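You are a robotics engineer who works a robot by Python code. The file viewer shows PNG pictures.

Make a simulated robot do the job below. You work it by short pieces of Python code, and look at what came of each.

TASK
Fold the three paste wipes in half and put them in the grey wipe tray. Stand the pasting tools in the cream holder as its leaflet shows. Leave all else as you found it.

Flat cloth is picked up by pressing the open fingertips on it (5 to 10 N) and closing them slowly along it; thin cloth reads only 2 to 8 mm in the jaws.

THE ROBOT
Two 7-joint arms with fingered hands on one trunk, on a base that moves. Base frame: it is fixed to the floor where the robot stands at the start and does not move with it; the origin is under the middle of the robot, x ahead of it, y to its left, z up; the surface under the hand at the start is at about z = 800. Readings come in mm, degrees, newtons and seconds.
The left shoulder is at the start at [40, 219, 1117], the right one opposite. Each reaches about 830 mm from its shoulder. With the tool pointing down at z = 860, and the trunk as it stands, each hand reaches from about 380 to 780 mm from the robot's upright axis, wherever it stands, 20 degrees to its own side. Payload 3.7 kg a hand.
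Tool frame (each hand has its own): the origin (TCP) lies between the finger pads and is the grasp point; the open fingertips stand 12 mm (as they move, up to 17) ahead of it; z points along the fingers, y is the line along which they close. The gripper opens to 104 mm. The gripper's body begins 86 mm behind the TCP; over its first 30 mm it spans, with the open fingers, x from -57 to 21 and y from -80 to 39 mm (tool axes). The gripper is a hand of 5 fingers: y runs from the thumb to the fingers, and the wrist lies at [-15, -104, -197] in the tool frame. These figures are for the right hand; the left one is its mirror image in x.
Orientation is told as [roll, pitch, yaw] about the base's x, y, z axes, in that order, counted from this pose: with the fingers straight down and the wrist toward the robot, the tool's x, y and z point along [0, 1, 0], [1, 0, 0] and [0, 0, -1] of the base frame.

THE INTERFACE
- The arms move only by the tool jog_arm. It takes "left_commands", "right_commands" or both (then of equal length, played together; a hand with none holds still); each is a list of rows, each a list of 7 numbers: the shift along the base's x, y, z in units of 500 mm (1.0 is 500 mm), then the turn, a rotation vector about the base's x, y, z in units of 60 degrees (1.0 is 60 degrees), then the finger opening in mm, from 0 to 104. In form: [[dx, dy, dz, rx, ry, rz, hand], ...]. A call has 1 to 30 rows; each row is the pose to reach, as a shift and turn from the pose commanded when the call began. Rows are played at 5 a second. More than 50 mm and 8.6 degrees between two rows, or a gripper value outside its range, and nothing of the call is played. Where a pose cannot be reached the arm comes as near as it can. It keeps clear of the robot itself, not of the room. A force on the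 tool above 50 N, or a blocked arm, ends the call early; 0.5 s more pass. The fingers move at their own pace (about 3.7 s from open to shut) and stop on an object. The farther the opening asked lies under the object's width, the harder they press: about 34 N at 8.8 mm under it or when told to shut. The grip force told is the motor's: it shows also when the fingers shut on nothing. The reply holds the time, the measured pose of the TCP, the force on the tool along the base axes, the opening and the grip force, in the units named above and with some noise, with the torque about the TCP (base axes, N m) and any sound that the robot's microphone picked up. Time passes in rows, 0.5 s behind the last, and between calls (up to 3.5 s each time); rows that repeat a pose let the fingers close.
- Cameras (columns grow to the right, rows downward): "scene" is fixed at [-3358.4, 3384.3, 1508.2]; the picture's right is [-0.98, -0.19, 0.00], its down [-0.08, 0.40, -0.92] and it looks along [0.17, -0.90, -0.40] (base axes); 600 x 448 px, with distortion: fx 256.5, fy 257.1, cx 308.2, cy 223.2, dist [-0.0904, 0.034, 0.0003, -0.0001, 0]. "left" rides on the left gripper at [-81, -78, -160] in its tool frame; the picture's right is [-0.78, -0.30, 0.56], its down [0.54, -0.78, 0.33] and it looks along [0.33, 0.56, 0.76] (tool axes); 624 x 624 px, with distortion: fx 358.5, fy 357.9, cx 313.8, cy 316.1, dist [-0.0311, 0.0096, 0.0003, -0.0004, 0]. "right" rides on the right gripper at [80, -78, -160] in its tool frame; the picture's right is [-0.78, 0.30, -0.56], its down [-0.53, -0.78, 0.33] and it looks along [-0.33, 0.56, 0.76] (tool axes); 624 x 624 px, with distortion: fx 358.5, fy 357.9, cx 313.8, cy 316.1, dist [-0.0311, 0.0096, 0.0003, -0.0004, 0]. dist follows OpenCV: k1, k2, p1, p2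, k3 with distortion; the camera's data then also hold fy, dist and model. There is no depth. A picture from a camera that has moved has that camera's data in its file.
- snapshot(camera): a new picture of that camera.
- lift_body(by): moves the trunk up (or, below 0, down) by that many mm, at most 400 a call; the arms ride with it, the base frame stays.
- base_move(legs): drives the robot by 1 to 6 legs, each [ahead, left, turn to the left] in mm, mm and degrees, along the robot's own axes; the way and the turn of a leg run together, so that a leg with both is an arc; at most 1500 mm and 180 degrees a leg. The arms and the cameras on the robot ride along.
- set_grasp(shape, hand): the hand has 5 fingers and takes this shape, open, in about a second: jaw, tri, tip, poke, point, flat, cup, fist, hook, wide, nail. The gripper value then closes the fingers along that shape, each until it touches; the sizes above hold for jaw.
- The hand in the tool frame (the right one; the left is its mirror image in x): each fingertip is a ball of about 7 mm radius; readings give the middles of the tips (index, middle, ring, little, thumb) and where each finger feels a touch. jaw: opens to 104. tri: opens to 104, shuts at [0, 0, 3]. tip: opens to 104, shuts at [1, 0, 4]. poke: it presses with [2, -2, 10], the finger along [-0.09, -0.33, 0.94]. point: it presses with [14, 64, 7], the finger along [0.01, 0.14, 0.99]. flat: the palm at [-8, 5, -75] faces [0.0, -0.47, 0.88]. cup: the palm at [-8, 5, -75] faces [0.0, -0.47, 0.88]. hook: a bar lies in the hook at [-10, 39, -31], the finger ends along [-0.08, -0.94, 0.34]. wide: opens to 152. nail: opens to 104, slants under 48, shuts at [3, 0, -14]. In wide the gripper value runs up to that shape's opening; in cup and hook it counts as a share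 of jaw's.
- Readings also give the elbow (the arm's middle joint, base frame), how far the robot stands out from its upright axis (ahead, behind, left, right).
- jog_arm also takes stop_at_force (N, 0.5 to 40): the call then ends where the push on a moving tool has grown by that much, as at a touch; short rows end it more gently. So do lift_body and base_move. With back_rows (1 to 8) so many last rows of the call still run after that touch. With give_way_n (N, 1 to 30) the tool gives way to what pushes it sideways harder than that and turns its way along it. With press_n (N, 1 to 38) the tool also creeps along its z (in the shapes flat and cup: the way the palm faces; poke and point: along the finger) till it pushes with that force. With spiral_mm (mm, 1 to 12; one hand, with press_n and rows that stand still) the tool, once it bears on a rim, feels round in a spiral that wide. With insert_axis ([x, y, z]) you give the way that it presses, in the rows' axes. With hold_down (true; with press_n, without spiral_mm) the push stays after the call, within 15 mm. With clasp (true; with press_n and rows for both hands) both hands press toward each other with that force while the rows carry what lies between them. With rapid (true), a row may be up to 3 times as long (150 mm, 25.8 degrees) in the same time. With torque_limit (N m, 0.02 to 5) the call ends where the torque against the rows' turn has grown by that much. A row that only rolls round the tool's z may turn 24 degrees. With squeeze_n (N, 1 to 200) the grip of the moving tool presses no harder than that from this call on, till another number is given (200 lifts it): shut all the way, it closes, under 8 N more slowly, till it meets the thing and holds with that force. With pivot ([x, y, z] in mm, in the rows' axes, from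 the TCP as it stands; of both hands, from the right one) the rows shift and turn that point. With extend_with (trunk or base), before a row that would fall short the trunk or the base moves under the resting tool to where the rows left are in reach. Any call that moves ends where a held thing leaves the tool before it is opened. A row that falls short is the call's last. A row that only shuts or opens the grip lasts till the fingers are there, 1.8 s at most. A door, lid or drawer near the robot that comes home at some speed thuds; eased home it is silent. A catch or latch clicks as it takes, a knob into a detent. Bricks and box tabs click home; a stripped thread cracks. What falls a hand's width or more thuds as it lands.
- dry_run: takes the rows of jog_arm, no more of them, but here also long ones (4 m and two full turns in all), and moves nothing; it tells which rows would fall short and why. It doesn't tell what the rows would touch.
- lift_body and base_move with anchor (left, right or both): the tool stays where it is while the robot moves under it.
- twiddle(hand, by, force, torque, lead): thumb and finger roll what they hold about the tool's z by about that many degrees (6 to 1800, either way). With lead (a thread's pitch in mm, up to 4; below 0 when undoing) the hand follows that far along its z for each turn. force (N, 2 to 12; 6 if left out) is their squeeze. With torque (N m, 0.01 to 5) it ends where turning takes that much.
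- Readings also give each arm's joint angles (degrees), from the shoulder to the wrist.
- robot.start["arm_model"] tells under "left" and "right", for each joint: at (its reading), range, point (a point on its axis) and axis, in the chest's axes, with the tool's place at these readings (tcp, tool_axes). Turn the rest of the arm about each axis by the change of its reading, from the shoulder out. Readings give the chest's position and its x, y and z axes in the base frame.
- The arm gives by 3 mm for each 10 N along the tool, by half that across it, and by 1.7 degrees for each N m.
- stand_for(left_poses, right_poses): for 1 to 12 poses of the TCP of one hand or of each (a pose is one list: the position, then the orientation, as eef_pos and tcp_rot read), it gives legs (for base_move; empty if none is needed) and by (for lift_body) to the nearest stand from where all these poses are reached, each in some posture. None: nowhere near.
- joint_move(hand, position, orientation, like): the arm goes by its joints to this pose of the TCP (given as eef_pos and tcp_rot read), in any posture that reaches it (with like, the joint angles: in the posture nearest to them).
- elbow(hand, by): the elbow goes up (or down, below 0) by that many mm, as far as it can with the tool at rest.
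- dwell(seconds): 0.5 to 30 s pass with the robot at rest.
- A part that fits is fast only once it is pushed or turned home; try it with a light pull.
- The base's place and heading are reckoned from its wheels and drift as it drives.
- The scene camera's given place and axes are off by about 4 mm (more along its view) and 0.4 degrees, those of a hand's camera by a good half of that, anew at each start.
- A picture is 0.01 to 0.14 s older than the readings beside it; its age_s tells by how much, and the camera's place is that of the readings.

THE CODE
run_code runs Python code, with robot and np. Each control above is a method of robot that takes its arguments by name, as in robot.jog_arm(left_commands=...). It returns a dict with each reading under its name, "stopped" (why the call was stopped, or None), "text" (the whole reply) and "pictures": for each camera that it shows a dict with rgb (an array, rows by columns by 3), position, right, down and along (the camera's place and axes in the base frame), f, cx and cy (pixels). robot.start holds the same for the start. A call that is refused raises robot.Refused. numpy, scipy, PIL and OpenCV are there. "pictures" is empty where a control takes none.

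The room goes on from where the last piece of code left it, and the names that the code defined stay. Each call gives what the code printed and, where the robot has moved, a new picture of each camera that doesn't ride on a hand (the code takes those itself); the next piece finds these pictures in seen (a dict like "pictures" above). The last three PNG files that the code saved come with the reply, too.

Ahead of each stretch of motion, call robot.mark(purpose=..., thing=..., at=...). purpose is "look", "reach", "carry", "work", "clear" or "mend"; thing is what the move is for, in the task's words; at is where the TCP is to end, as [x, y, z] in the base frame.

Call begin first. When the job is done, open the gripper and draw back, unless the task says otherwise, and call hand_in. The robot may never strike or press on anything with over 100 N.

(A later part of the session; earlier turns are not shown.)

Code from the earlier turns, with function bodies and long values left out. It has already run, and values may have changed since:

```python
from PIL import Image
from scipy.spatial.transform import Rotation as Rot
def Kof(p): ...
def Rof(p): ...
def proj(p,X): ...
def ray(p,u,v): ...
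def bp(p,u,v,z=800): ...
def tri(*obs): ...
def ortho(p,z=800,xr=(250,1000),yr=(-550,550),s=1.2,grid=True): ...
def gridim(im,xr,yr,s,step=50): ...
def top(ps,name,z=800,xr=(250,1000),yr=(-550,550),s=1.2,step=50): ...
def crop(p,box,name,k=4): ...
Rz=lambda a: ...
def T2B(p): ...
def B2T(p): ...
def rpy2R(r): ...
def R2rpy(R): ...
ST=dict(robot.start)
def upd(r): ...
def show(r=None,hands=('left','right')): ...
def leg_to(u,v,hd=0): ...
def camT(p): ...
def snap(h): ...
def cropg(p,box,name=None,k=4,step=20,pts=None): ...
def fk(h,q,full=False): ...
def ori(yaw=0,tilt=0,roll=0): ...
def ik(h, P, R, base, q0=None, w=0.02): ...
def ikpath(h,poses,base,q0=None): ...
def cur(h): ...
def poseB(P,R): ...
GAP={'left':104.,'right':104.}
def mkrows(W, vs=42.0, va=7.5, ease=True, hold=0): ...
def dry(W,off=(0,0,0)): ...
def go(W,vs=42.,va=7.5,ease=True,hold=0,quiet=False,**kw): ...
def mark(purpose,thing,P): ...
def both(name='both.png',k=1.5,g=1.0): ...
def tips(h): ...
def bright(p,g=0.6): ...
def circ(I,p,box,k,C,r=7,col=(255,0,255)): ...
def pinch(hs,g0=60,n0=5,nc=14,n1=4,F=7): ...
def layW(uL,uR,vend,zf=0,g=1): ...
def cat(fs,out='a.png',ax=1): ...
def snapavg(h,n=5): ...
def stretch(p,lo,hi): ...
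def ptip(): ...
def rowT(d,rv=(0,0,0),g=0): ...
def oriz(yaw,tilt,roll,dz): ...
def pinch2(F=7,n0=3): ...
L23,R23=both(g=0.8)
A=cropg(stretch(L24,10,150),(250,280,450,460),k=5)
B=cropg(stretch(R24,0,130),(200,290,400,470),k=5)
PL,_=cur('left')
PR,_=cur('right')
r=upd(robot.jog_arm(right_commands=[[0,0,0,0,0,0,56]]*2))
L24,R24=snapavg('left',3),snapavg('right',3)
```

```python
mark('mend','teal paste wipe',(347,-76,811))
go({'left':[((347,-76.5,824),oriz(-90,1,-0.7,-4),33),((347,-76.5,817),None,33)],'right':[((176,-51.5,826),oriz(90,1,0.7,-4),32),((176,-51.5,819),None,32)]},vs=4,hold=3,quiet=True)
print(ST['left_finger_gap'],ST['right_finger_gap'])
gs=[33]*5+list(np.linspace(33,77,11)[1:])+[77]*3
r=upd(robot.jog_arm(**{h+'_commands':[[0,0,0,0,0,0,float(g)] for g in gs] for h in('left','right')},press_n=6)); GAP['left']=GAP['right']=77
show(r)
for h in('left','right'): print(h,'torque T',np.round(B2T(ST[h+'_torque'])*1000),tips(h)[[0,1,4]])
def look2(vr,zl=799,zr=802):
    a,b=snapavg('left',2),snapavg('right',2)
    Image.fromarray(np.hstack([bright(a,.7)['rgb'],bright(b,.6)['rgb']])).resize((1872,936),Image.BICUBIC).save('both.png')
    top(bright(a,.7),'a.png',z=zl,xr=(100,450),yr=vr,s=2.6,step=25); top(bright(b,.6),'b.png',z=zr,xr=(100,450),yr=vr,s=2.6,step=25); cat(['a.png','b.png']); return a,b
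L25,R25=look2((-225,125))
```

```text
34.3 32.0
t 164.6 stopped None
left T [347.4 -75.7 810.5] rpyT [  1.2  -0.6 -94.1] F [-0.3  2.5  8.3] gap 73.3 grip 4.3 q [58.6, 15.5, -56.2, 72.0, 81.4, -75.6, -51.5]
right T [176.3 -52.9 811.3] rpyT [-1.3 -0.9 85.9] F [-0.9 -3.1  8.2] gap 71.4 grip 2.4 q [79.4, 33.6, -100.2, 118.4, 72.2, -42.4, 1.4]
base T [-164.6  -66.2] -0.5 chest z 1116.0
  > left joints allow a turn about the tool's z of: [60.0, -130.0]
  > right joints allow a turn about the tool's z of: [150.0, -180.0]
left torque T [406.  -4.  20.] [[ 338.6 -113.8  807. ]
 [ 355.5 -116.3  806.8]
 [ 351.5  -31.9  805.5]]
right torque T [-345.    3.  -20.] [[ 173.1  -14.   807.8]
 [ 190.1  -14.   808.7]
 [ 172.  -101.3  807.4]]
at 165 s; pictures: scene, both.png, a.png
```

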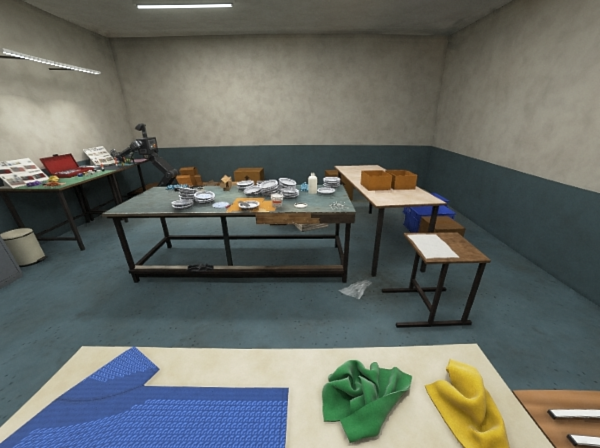

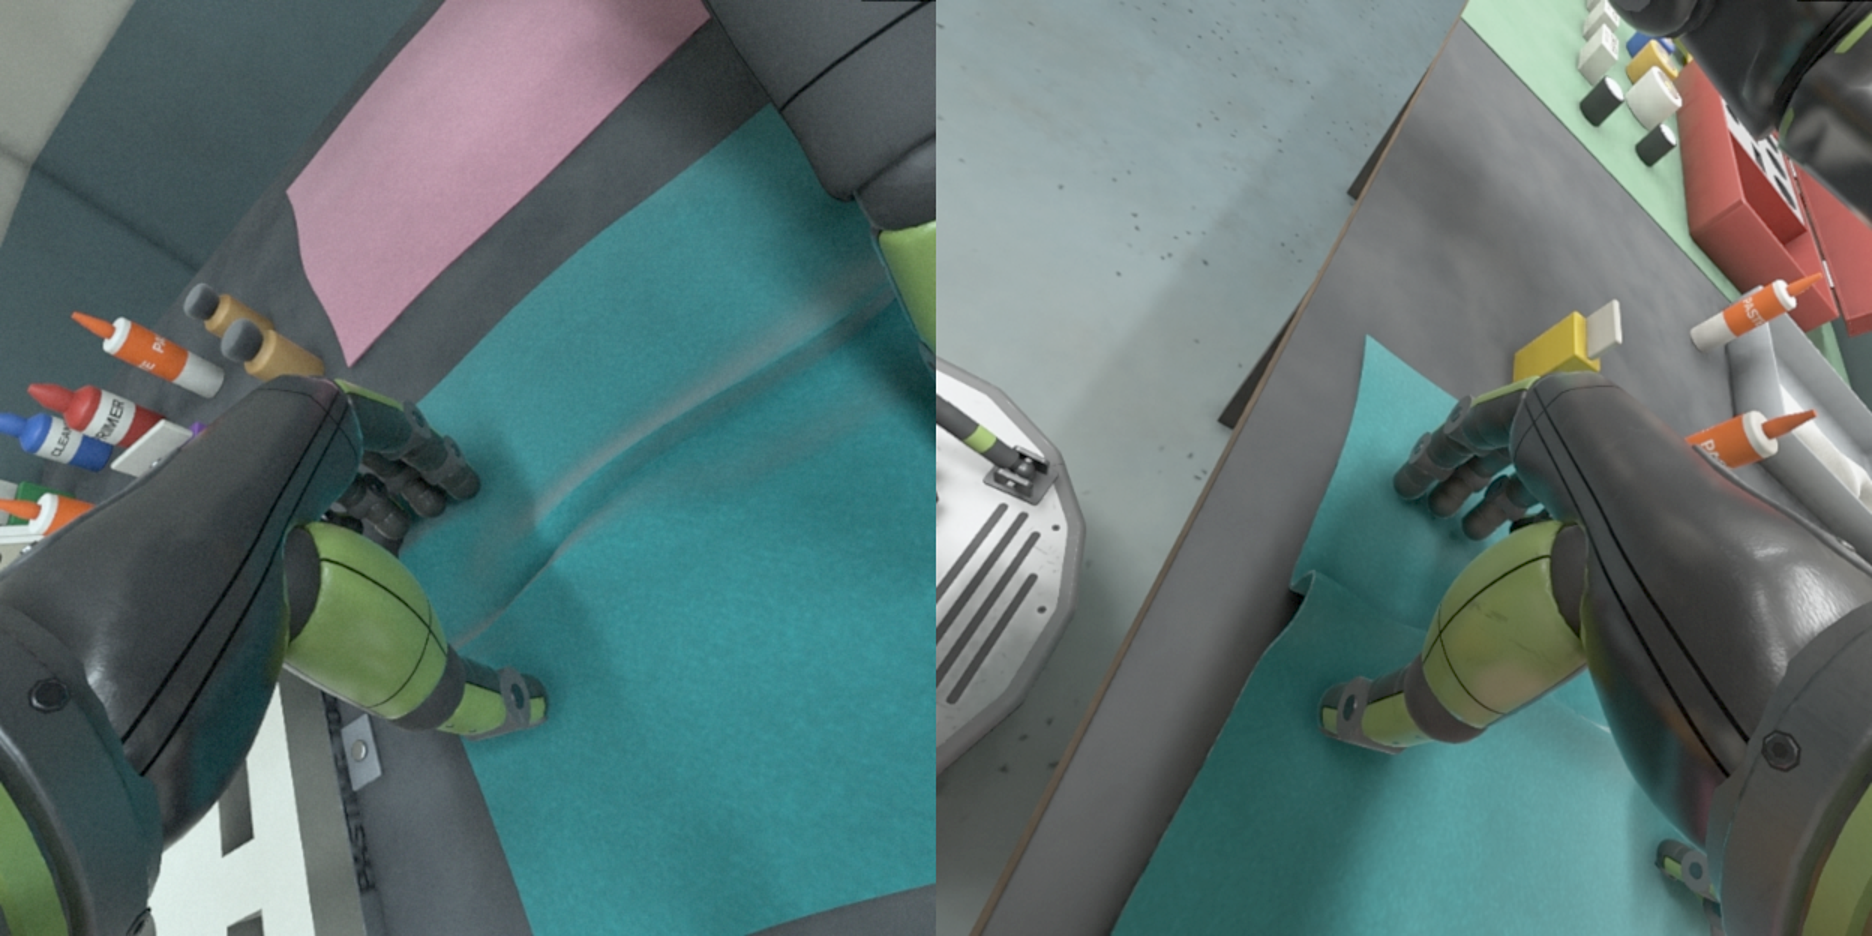

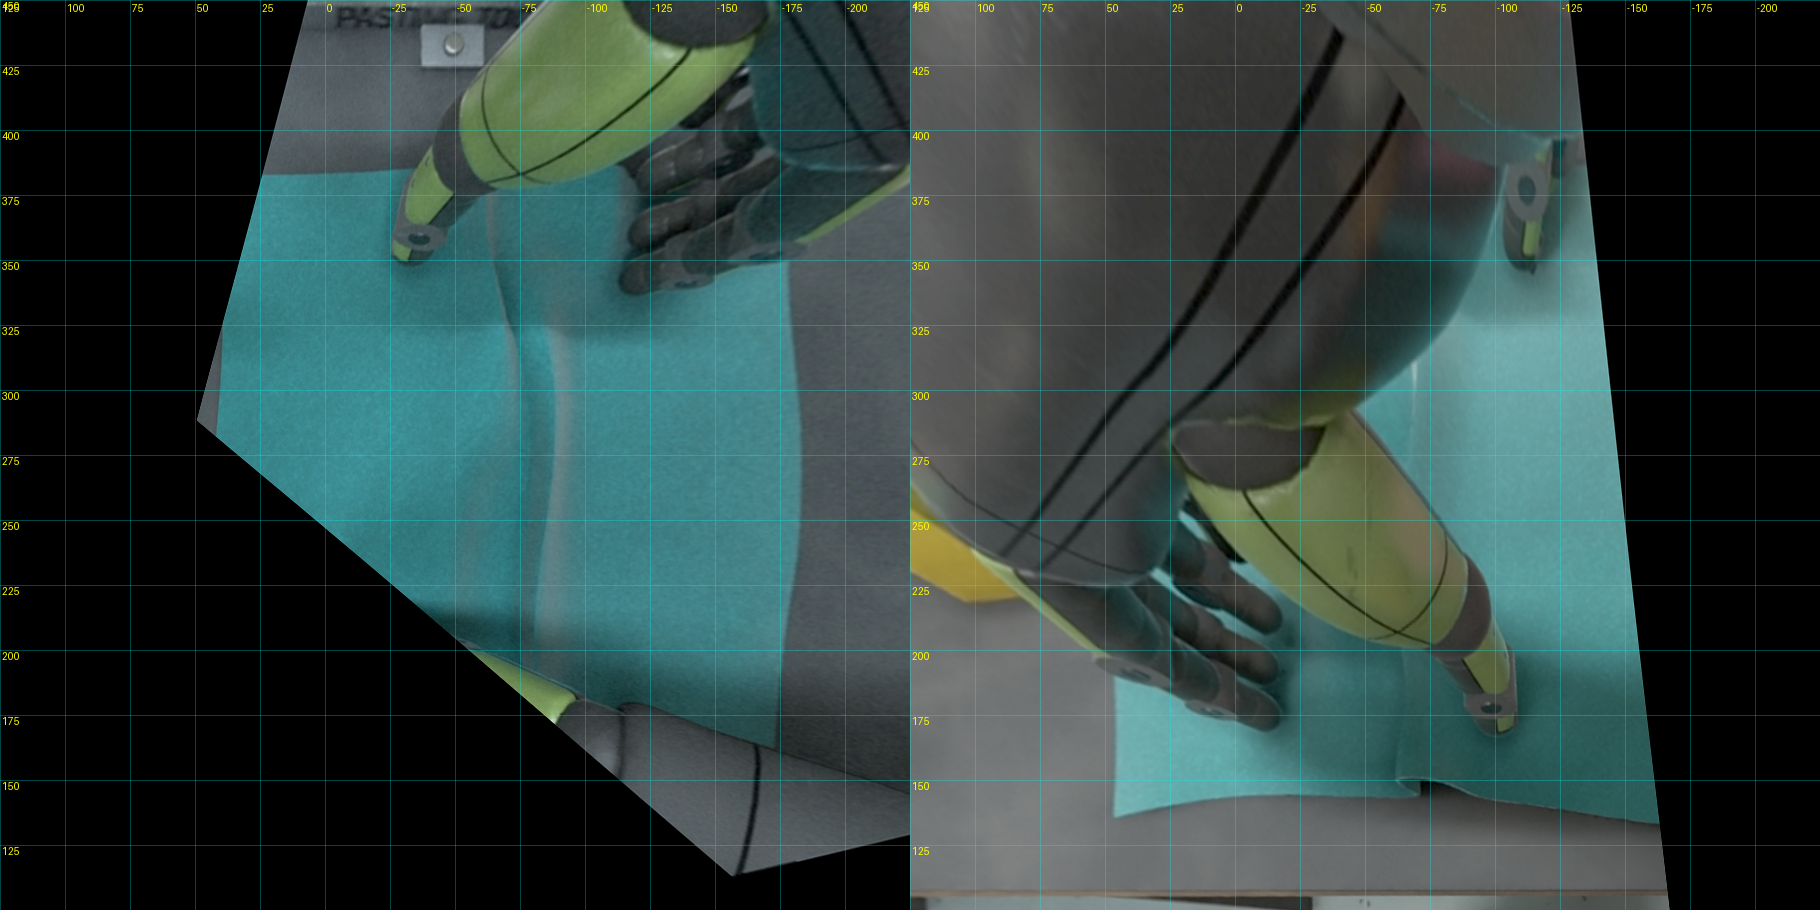

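```python
mark('work','teal paste wipe',(347,-76,811))
def close2(F=7,droll=0.0,n0=1):
    for k in range(3):
        g={h:ST[h+'_finger_gap'] for h in('left','right')}
        n=max(2,int(max(g.values())/4.3))
        cmd={h+'_commands':[rowT((0,0,0),((droll if h=='left' else -droll),0,0),float(x)) for x in [g[h]]*n0+list(np.linspace(g[h],1,n+1)[1:])+[1]*2] for h in g}
        r=upd(robot.jog_arm(**cmd,press_n=F,squeeze_n=12))
        show(r); print(ST['left_fingertips'],ST['right_fingertips'])
        if not r['stopped'] or max(ST[h+'_finger_gap'] for h in g)<24: break
        n0=2; droll=0
    GAP['left']=GAP['right']=1
close2(7,0.3)
L26,R26=look2((-225,125))
```

```text
t 167.9 stopped stopped in row 8 (left hand): the held thing left the tool; the commanded pose is now the measured one
left T [347.4 -79.8 810.4] rpyT [  1.2  -1.1 -94.1] F [ 0.1 -1.2  1.5] gap 43.3 grip 0.2 q [58.5, 15.2, -56.1, 72.2, 81.4, -75.3, -51.3]
right T [176.7 -51.3 811.4] rpyT [-1.2 -1.  85.9] F [0.9 0.8 1.2] gap 29.6 grip 5.4 q [79.3, 33.5, -100.0, 118.5, 71.9, -42.5, 1.8]
base T [-164.6  -66.2] -0.5 chest z 1115.9
  > left joints allow a turn about the tool's z of: [60.0, -120.0]
  > right joints allow a turn about the tool's z of: [150.0, -180.0]
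  > stopped in row 8 (left hand): the held thing left the tool; the commanded pose is now the measured one
[[-5.5, 29.5, 4.0], [11.4, 28.9, 4.0], [28.4, 30.2, 0.3], [42.9, 32.2, -12.2], [0.1, -29.7, 2.8]] [[5.8, 21.6, 3.2], [-11.7, 21.9, 3.1], [-28.3, 18.9, 0.1], [-43.1, 21.0, -11.8], [0.6, -16.5, 2.4]]
t 171.9 stopped None
left T [347.  -82.2 809.7] rpyT [  1.3  -1.6 -94.1] F [ 0.3 -5.   7.3] gap 14.4 grip 12.0 q [58.2, 15.0, -55.9, 71.9, 81.5, -74.8, -51.6]
right T [176.6 -49.3 811.3] rpyT [-1.4 -1.6 85.9] F [1.3 4.6 7.3] gap 13.3 grip 11.8 q [79.0, 33.5, -99.9, 118.3, 71.7, -41.9, 1.5]
base T [-164.6  -66.2] -0.5 chest z 1115.7
  > left joints allow a turn about the tool's z of: [60.0, -120.0]
  > right joints allow a turn about the tool's z of: [150.0, -190.0]
[[-7.0, 14.6, 2.6], [11.4, 12.8, 2.6], [27.6, 10.8, 0.4], [42.2, 13.4, -12.0], [-1.0, -0.6, -0.6]] [[6.1, 15.8, 4.4], [-10.8, 11.2, 3.1], [-27.8, 9.2, 0.5], [-44.0, 10.5, -12.4], [0.9, -1.9, -1.2]]
at 172 s; pictures: scene, both.png, a.png
```

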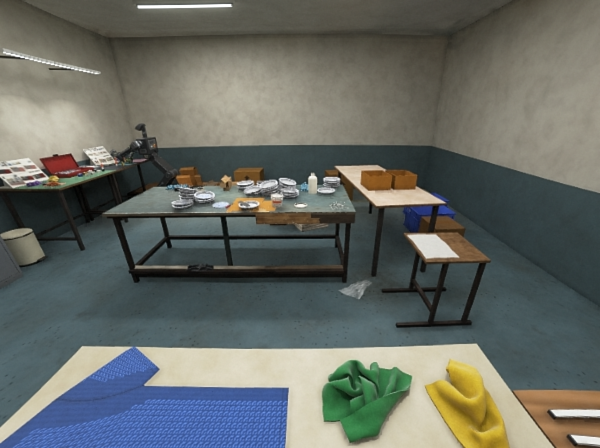

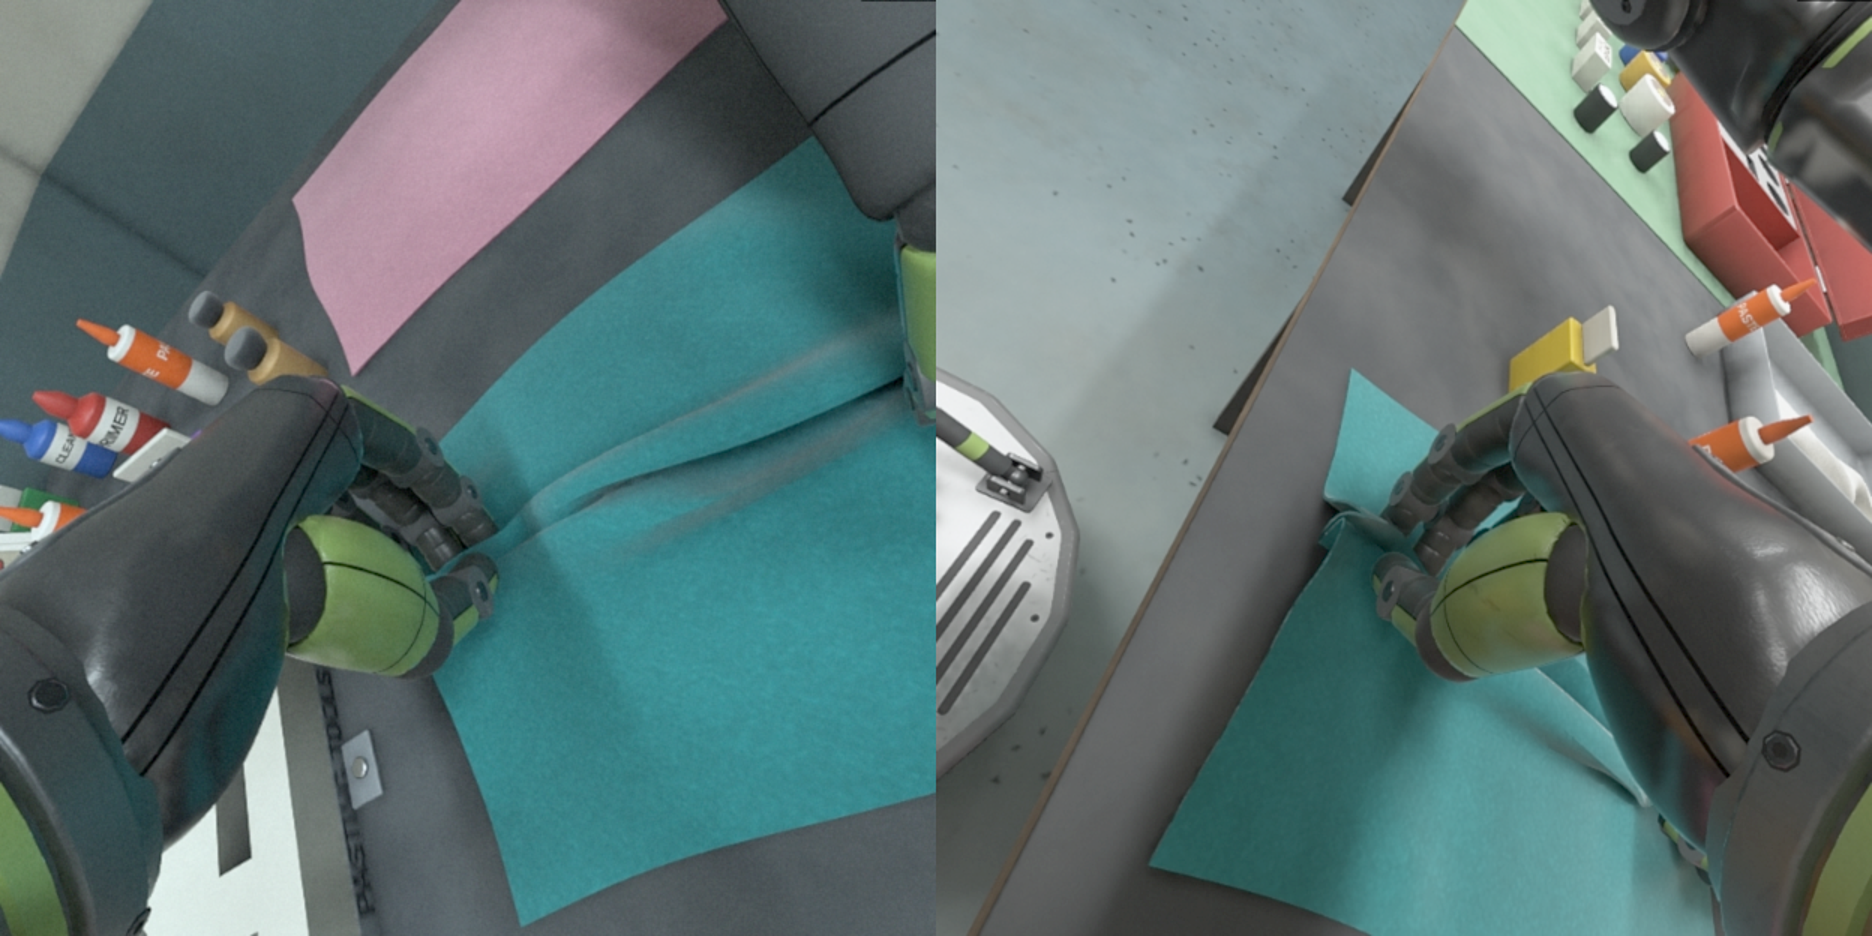

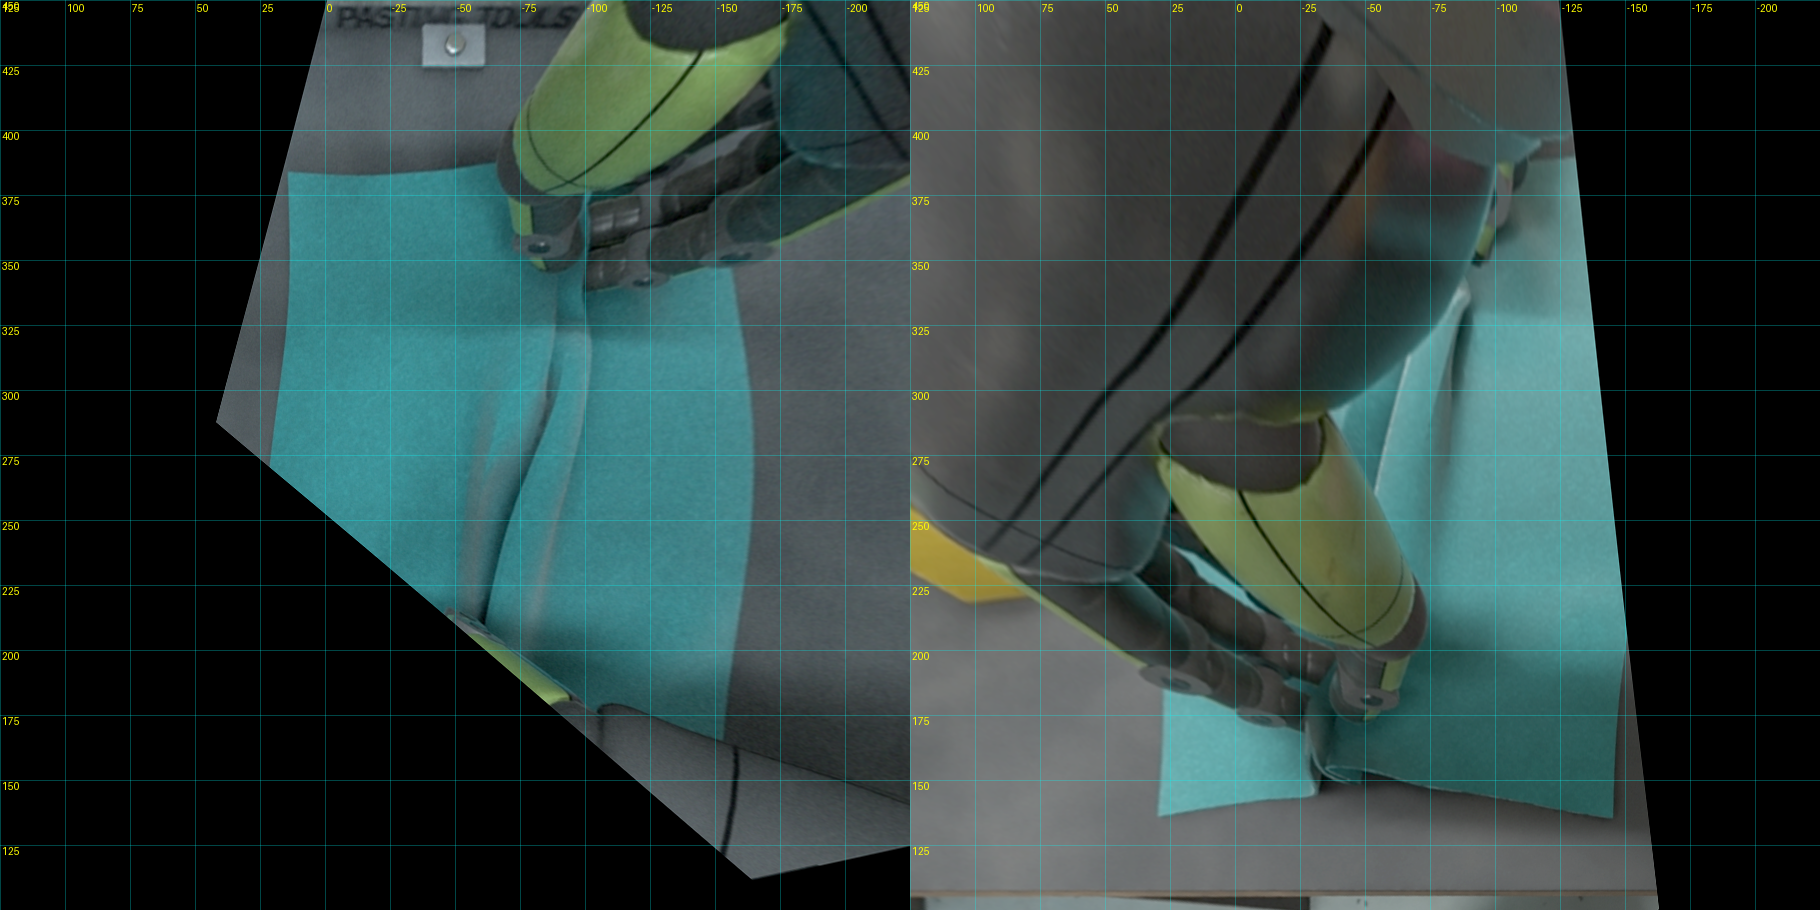

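```python
def thumb_static(gt,F=7,n0=2,droll=0.,step=3.3,extra=0.,hs=('left','right')):
    for k in range(4):
        cmd={}
        g={h:ST[h+'_fingertips'][0][1]/2+ST[h+'_fingertips'][1][1]/2-ST[h+'_fingertips'][4][1]-15.5 for h in hs}
        n=max(2,int(max(abs(gt-x) for x in g.values())/step))
        for h in hs:
            P,R=cur(h); y=R[:,1].copy(); y[2]=0; y/=np.linalg.norm(y)
            rv=R[:,0]*droll*(-1)   # droll>0: thumb goes down
            g0=max(g[h],1); gs=np.linspace(g0,gt,n+1)[1:]
            ex=extra*np.clip((20-gs)/19,0,1)
            rows=[rowT((0,0,0),rv,float(g0 if gt<g0 else gs[0]))]*n0+[rowT(y*((x-g0)/2-e),rv,float(x)) for x,e in zip(gs,ex)]
            cmd[h+'_commands']=rows+[rows[-1]]*2
        r=upd(robot.jog_arm(**cmd,press_n=F,squeeze_n=12)); show(r,hs)
        for h in hs: print(h,'torque',np.round(B2T(ST[h+'_torque'])*1000),tips(h)[[0,1,4]].tolist().__repr__() if False else np.round(tips(h)[[0,1,4]],1).tolist())
        if not r['stopped'] or max(abs(ST[h+'_finger_gap']-gt) for h in hs)<(18 if gt<10 else 6): break
        droll=0; n0=2
    for h in hs: GAP[h]=gt
# sign check of the roll
for h in('left','right'):
    P,R=cur(h); print(h,(Rot.from_rotvec(np.radians(-R[:,0])).as_matrix()@R@np.array([0,-40,0]))[2]-(R@np.array([0,-40,0]))[2])
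```

```text
left -0.6974743628147408
right -0.697445668608502
at 172 s; pictures: none, as the robot has not moved
```

```python
mark('mend','teal paste wipe',(347,-116,811))
thumb_static(72,F=6,n0=0,droll=-1.0)
L27,R27=look2((-250,100))
```

```text
t 177.5 stopped None
left T [ 345.4 -114.3  810.4] rpyT [  1.2  -0.1 -94. ] F [-0.3  1.   6.7] gap 65.1 grip 2.7 q [59.7, 10.1, -57.7, 69.1, 78.7, -74.5, -48.8]
right T [178.5 -13.6 811.5] rpyT [-1.7 -0.7 86. ] F [-0.3  3.5  8.9] gap 78.0 grip 7.6 q [78.7, 26.2, -98.9, 114.4, 69.5, -44.3, 5.8]
base T [-164.6  -66.2] -0.5 chest z 1115.7
  > left joints allow a turn about the tool's z of: [50.0, -70.0]
  > right joints allow a turn about the tool's z of: [150.0, -70.0]
left torque [76. 27. 10.] [[336.9, -154.3, 806.9], [354.2, -154.5, 806.9], [348.3, -76.1, 807.1]]
right torque [-74. -68.  20.] [[176.3, 32.8, 807.6], [193.3, 31.5, 808.9], [175.3, -62.0, 807.7]]
at 177 s; pictures: scene, both.png, a.png
```

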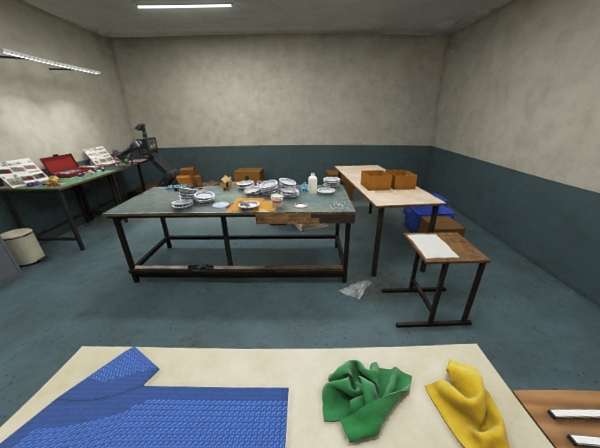

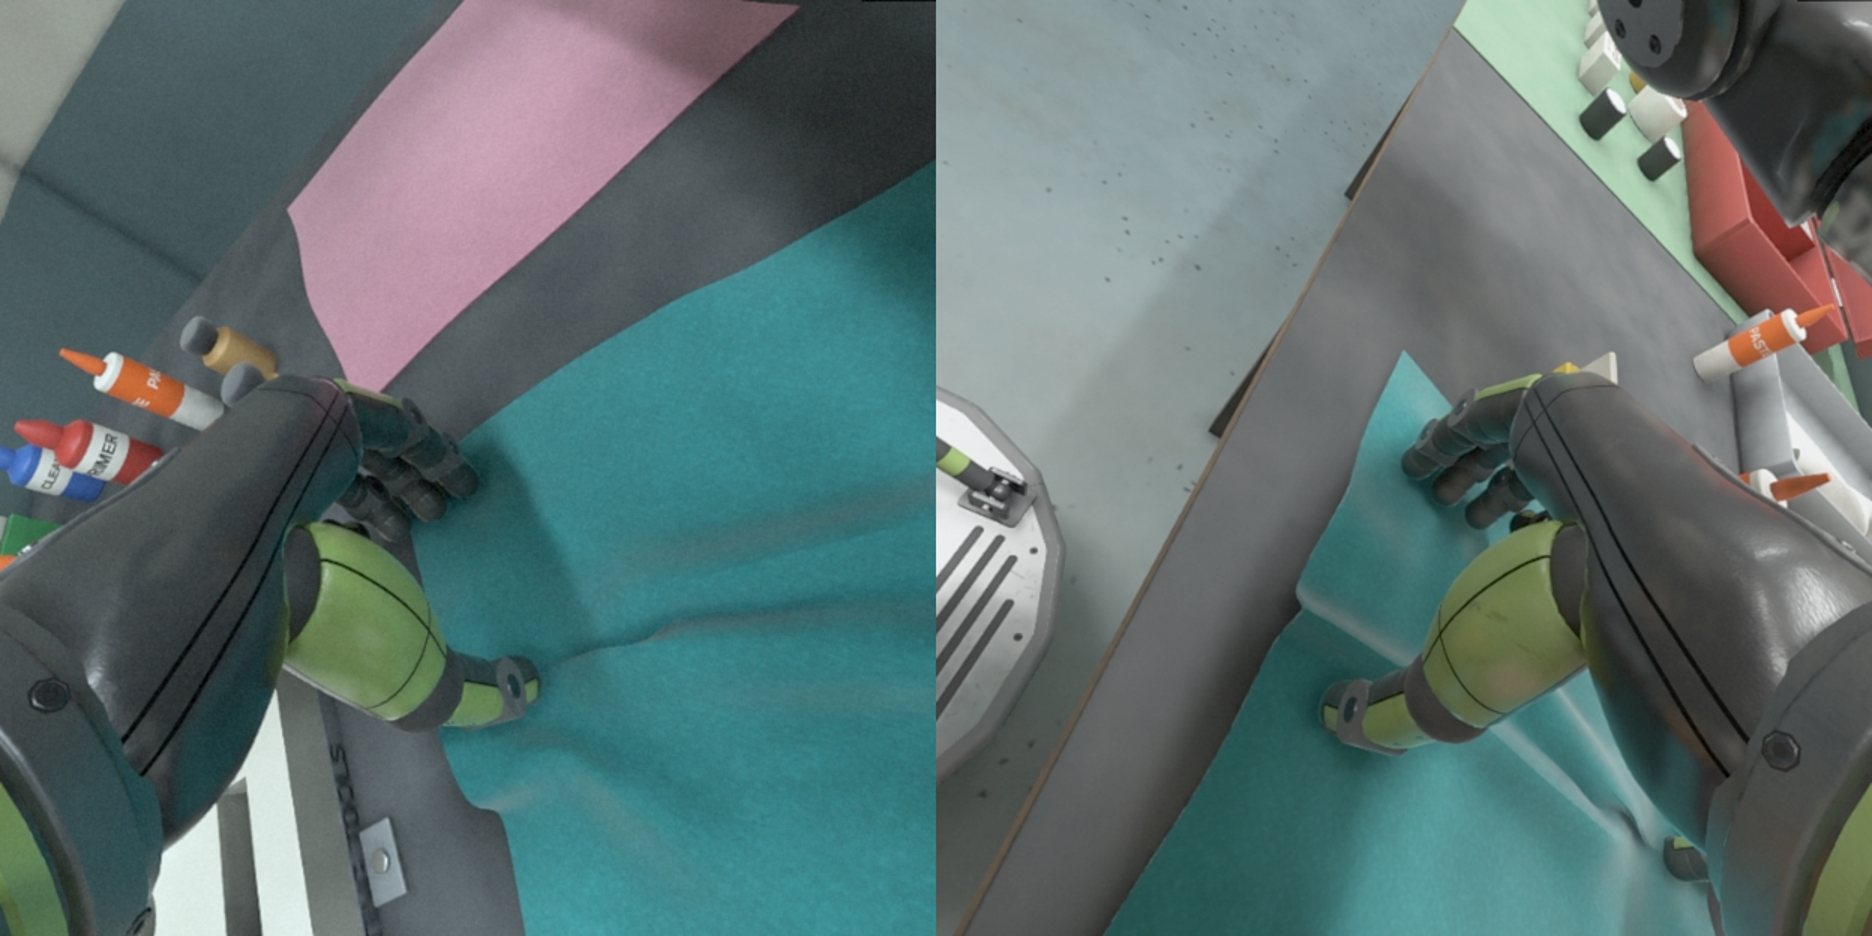

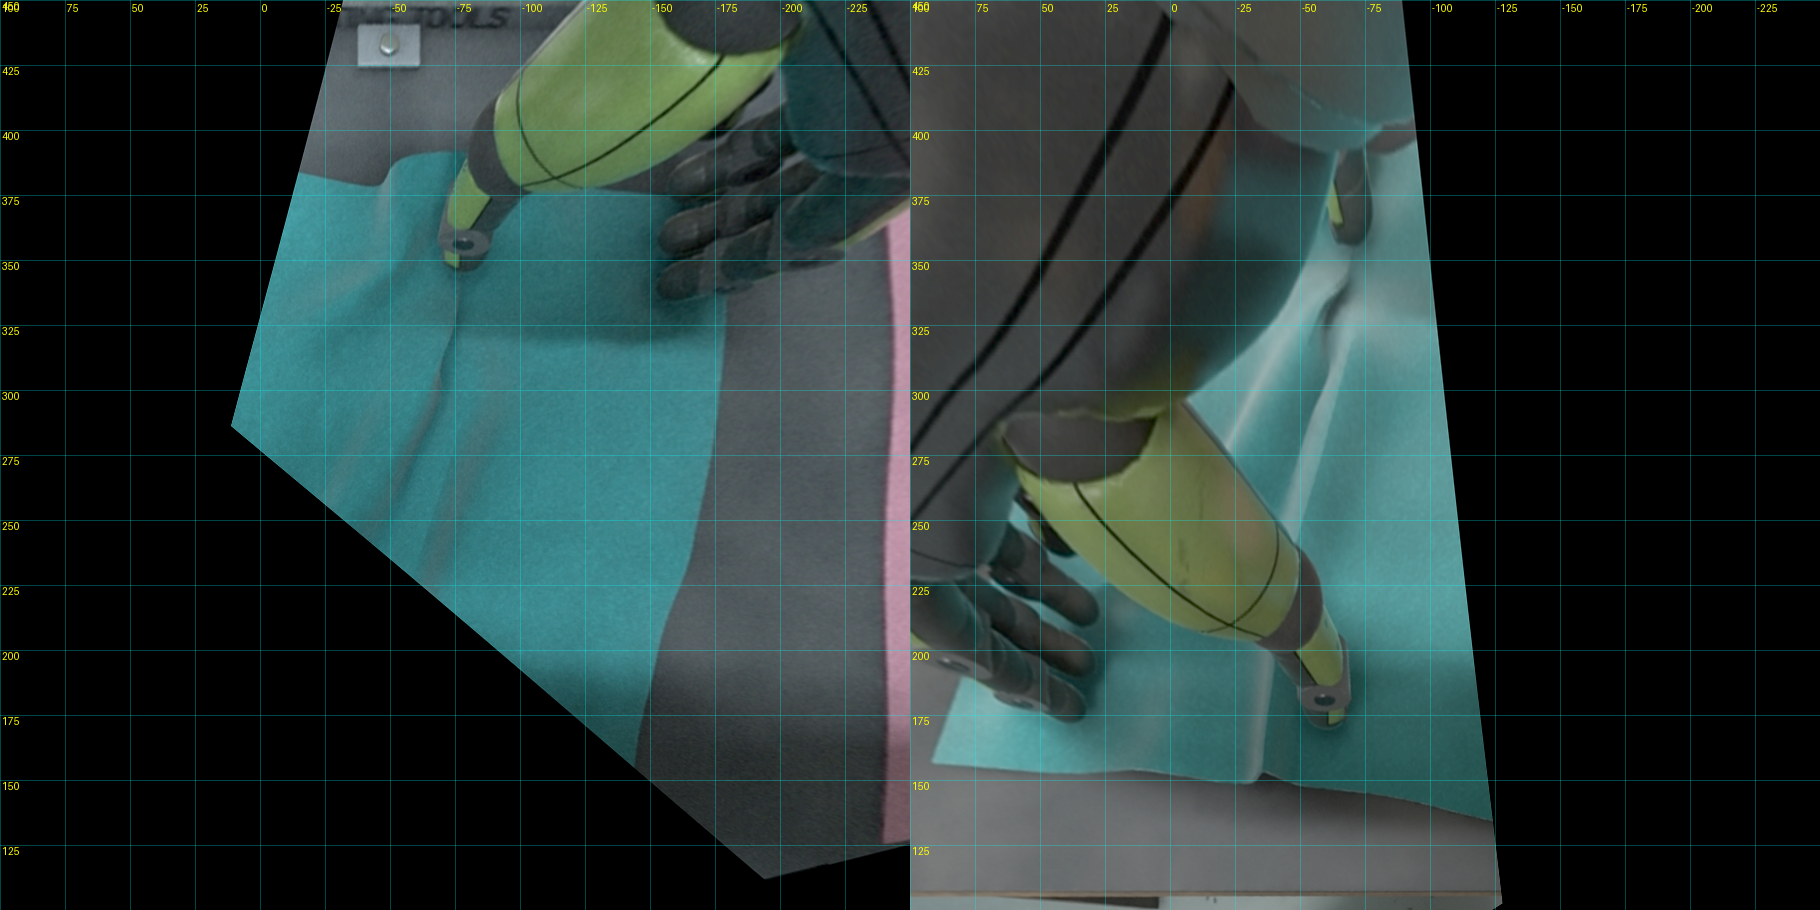

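```python
mark('mend','teal paste wipe',(340,-72,870))
PL,_=cur('left'); PR,_=cur('right')
go({'left':[(PL+[0,2,22],None,66),((338,-72,872),oriz(-90,1,-0.5,-8),66)],'right':[(PR+[0,-2,22],None,70),((172,-32,872),oriz(90,1,0.5,-8),66)]},vs=22,hold=1)
L28,R28=look2((-225,125))
```

```text
t 179.3 stopped None
left T [337.4 -73.1 867.5] rpyT [  1.2  -0.1 -98.1] F [ 0.1 -0.5 -0.1] gap 67.1 grip 0.0 q [62.9, 16.0, -53.8, 76.6, 84.1, -82.9, -49.0]
right T [173.  -33.8 867.4] rpyT [-1.3 -0.1 83.1] F [-0.1 -0.1 -0.1] gap 67.1 grip 0.0 q [84.5, 30.6, -94.5, 121.5, 74.3, -49.8, 10.6]
base T [-164.6  -66.2] -0.5 chest z 1115.7
  > left joints allow a turn about the tool's z of: [70.0, -100.0]
  > right joints allow a turn about the tool's z of: [140.0, -190.0]
at 179 s; pictures: scene, both.png, a.png
```

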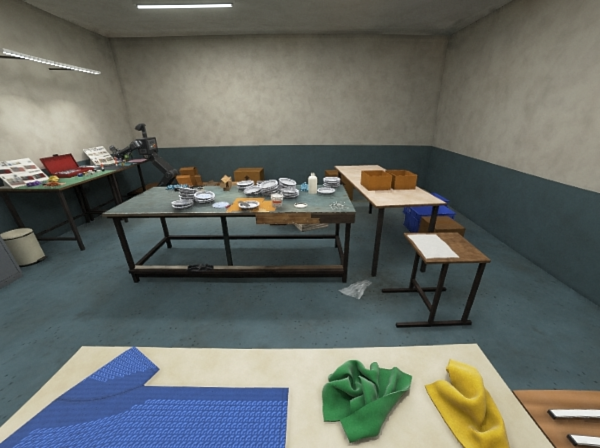

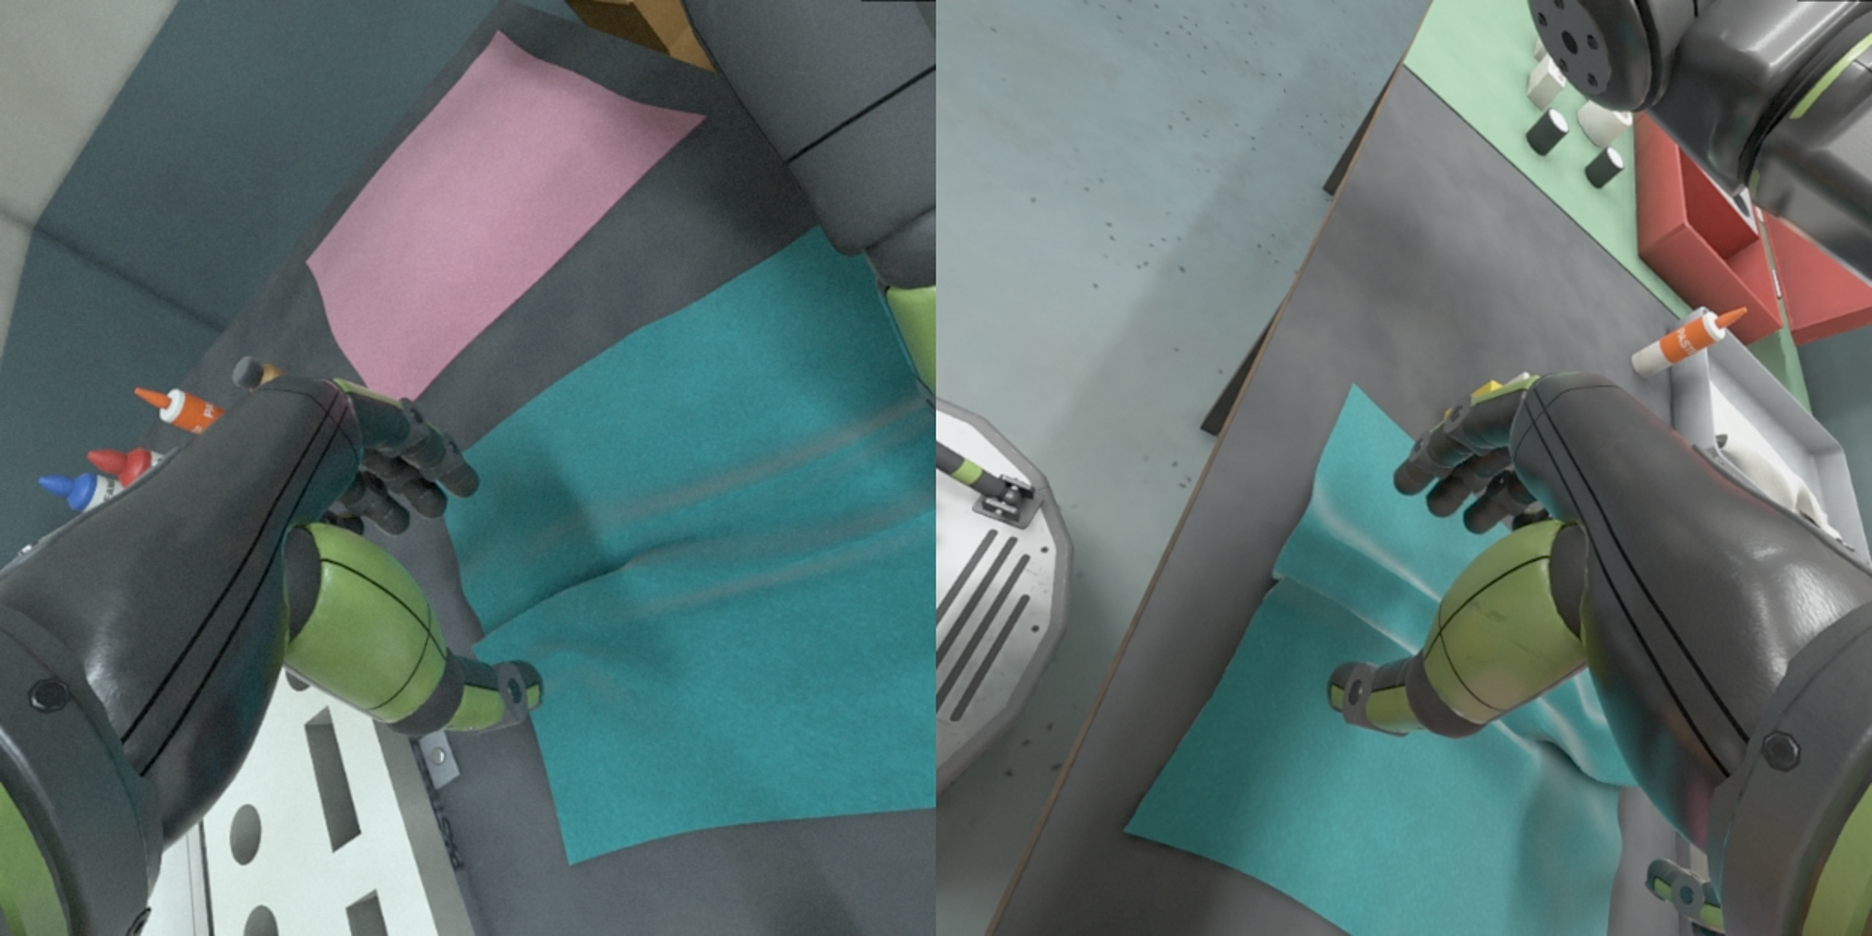

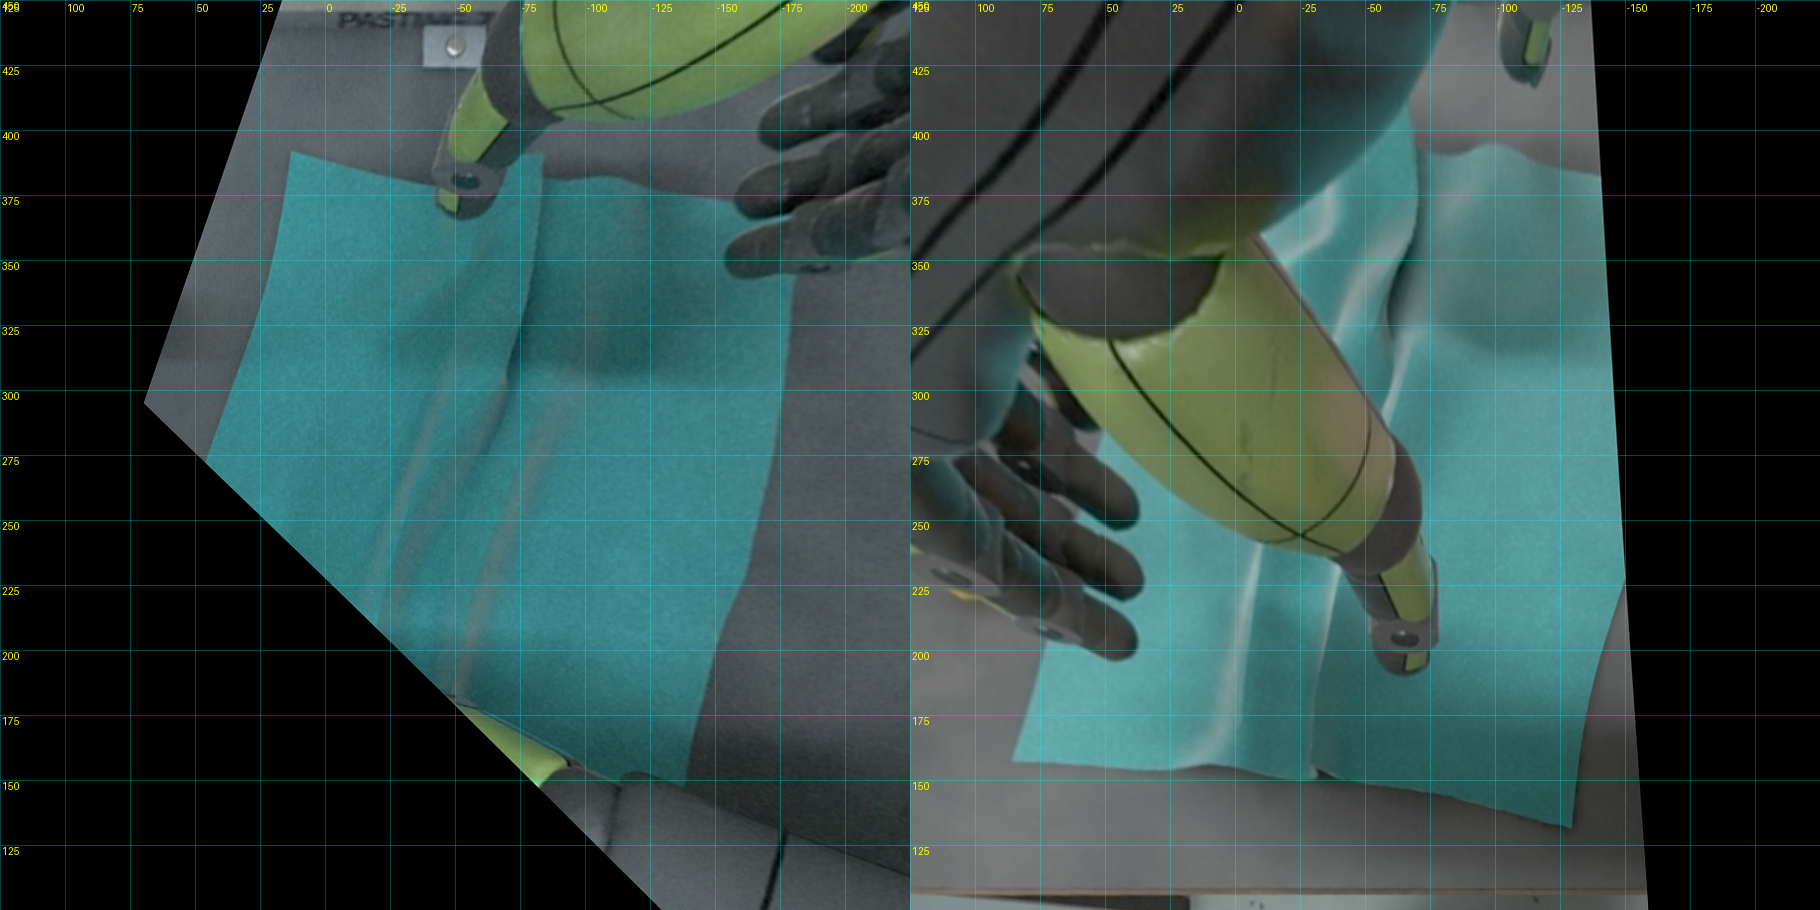

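```python
mark('mend','teal paste wipe',(350,-28,812))
RL=oriz(-90,1,-2.5,-4); RR=oriz(90,1,2.5,-4); th=np.array([0,-41,3.])
go({'left':[(np.array([352,-38,812])-RL@th,RL,66)],'right':[(np.array([173,-62,814])-RR@th,RR,66)]},vs=20,quiet=True)
n=12
rowsL=[rowT((0,0,0),g=66)]*4+[rowT((0,52*(i+1)/n,0),g=66) for i in range(n)]
rowsR=[rowT((0,0,0),g=66)]*4+[rowT((0,-44*(i+1)/n,0),g=66) for i in range(n)]
r=upd(robot.jog_arm(left_commands=rowsL,right_commands=rowsR,press_n=4)); show(r)
PL,_=cur('left'); PR,_=cur('right')
go({'left':[(PL+[0,0,20],None,66),((345,-58,868),oriz(-90,1,-0.3,-4),66)],'right':[(PR+[0,0,20],None,66),((174,-48,868),oriz(90,1,0.3,-4),66)]},vs=22,hold=1)
L29,R29=look2((-225,125))
```

```text
t 184.4 stopped None
left T [350.1 -28.  811.5] rpyT [  1.3  -2.4 -94.3] F [-0.3 -0.6  5.6] gap 51.9 grip 2.1 q [55.9, 21.3, -51.5, 74.6, 84.0, -78.1, -56.2]
right T [176.  -64.6 813.2] rpyT [-0.9 -2.3 85.7] F [-0.  -0.2  4.1] gap 49.1 grip 1.5 q [78.4, 37.0, -99.2, 119.7, 73.6, -41.4, -1.4]
base T [-164.6  -66.2] -0.5 chest z 1116.1
  > left joints allow a turn about the tool's z of: [80.0, -220.0]
  > right joints allow a turn about the tool's z of: [150.0, -190.0]
t 185.9 stopped None
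left T [344.9 -56.9 866.3] rpyT [  0.9  -0.5 -93.7] F [ 0.  -0.4  0. ] gap 66.3 grip 0.1 q [61.6, 18.1, -51.9, 77.7, 82.8, -82.2, -46.6]
right T [173.9 -48.4 865.8] rpyT [-1.  -0.6 86. ] F [ 0.3 -0.1 -0.3] gap 65.9 grip 0.1 q [84.7, 33.6, -95.1, 121.4, 79.1, -48.0, 3.0]
base T [-164.6  -66.2] -0.5 chest z 1115.8
  > left joints allow a turn about the tool's z of: [70.0, -120.0]
  > right joints allow a turn about the tool's z of: [140.0, -190.0]
at 186 s; pictures: scene, both.png, a.png
```

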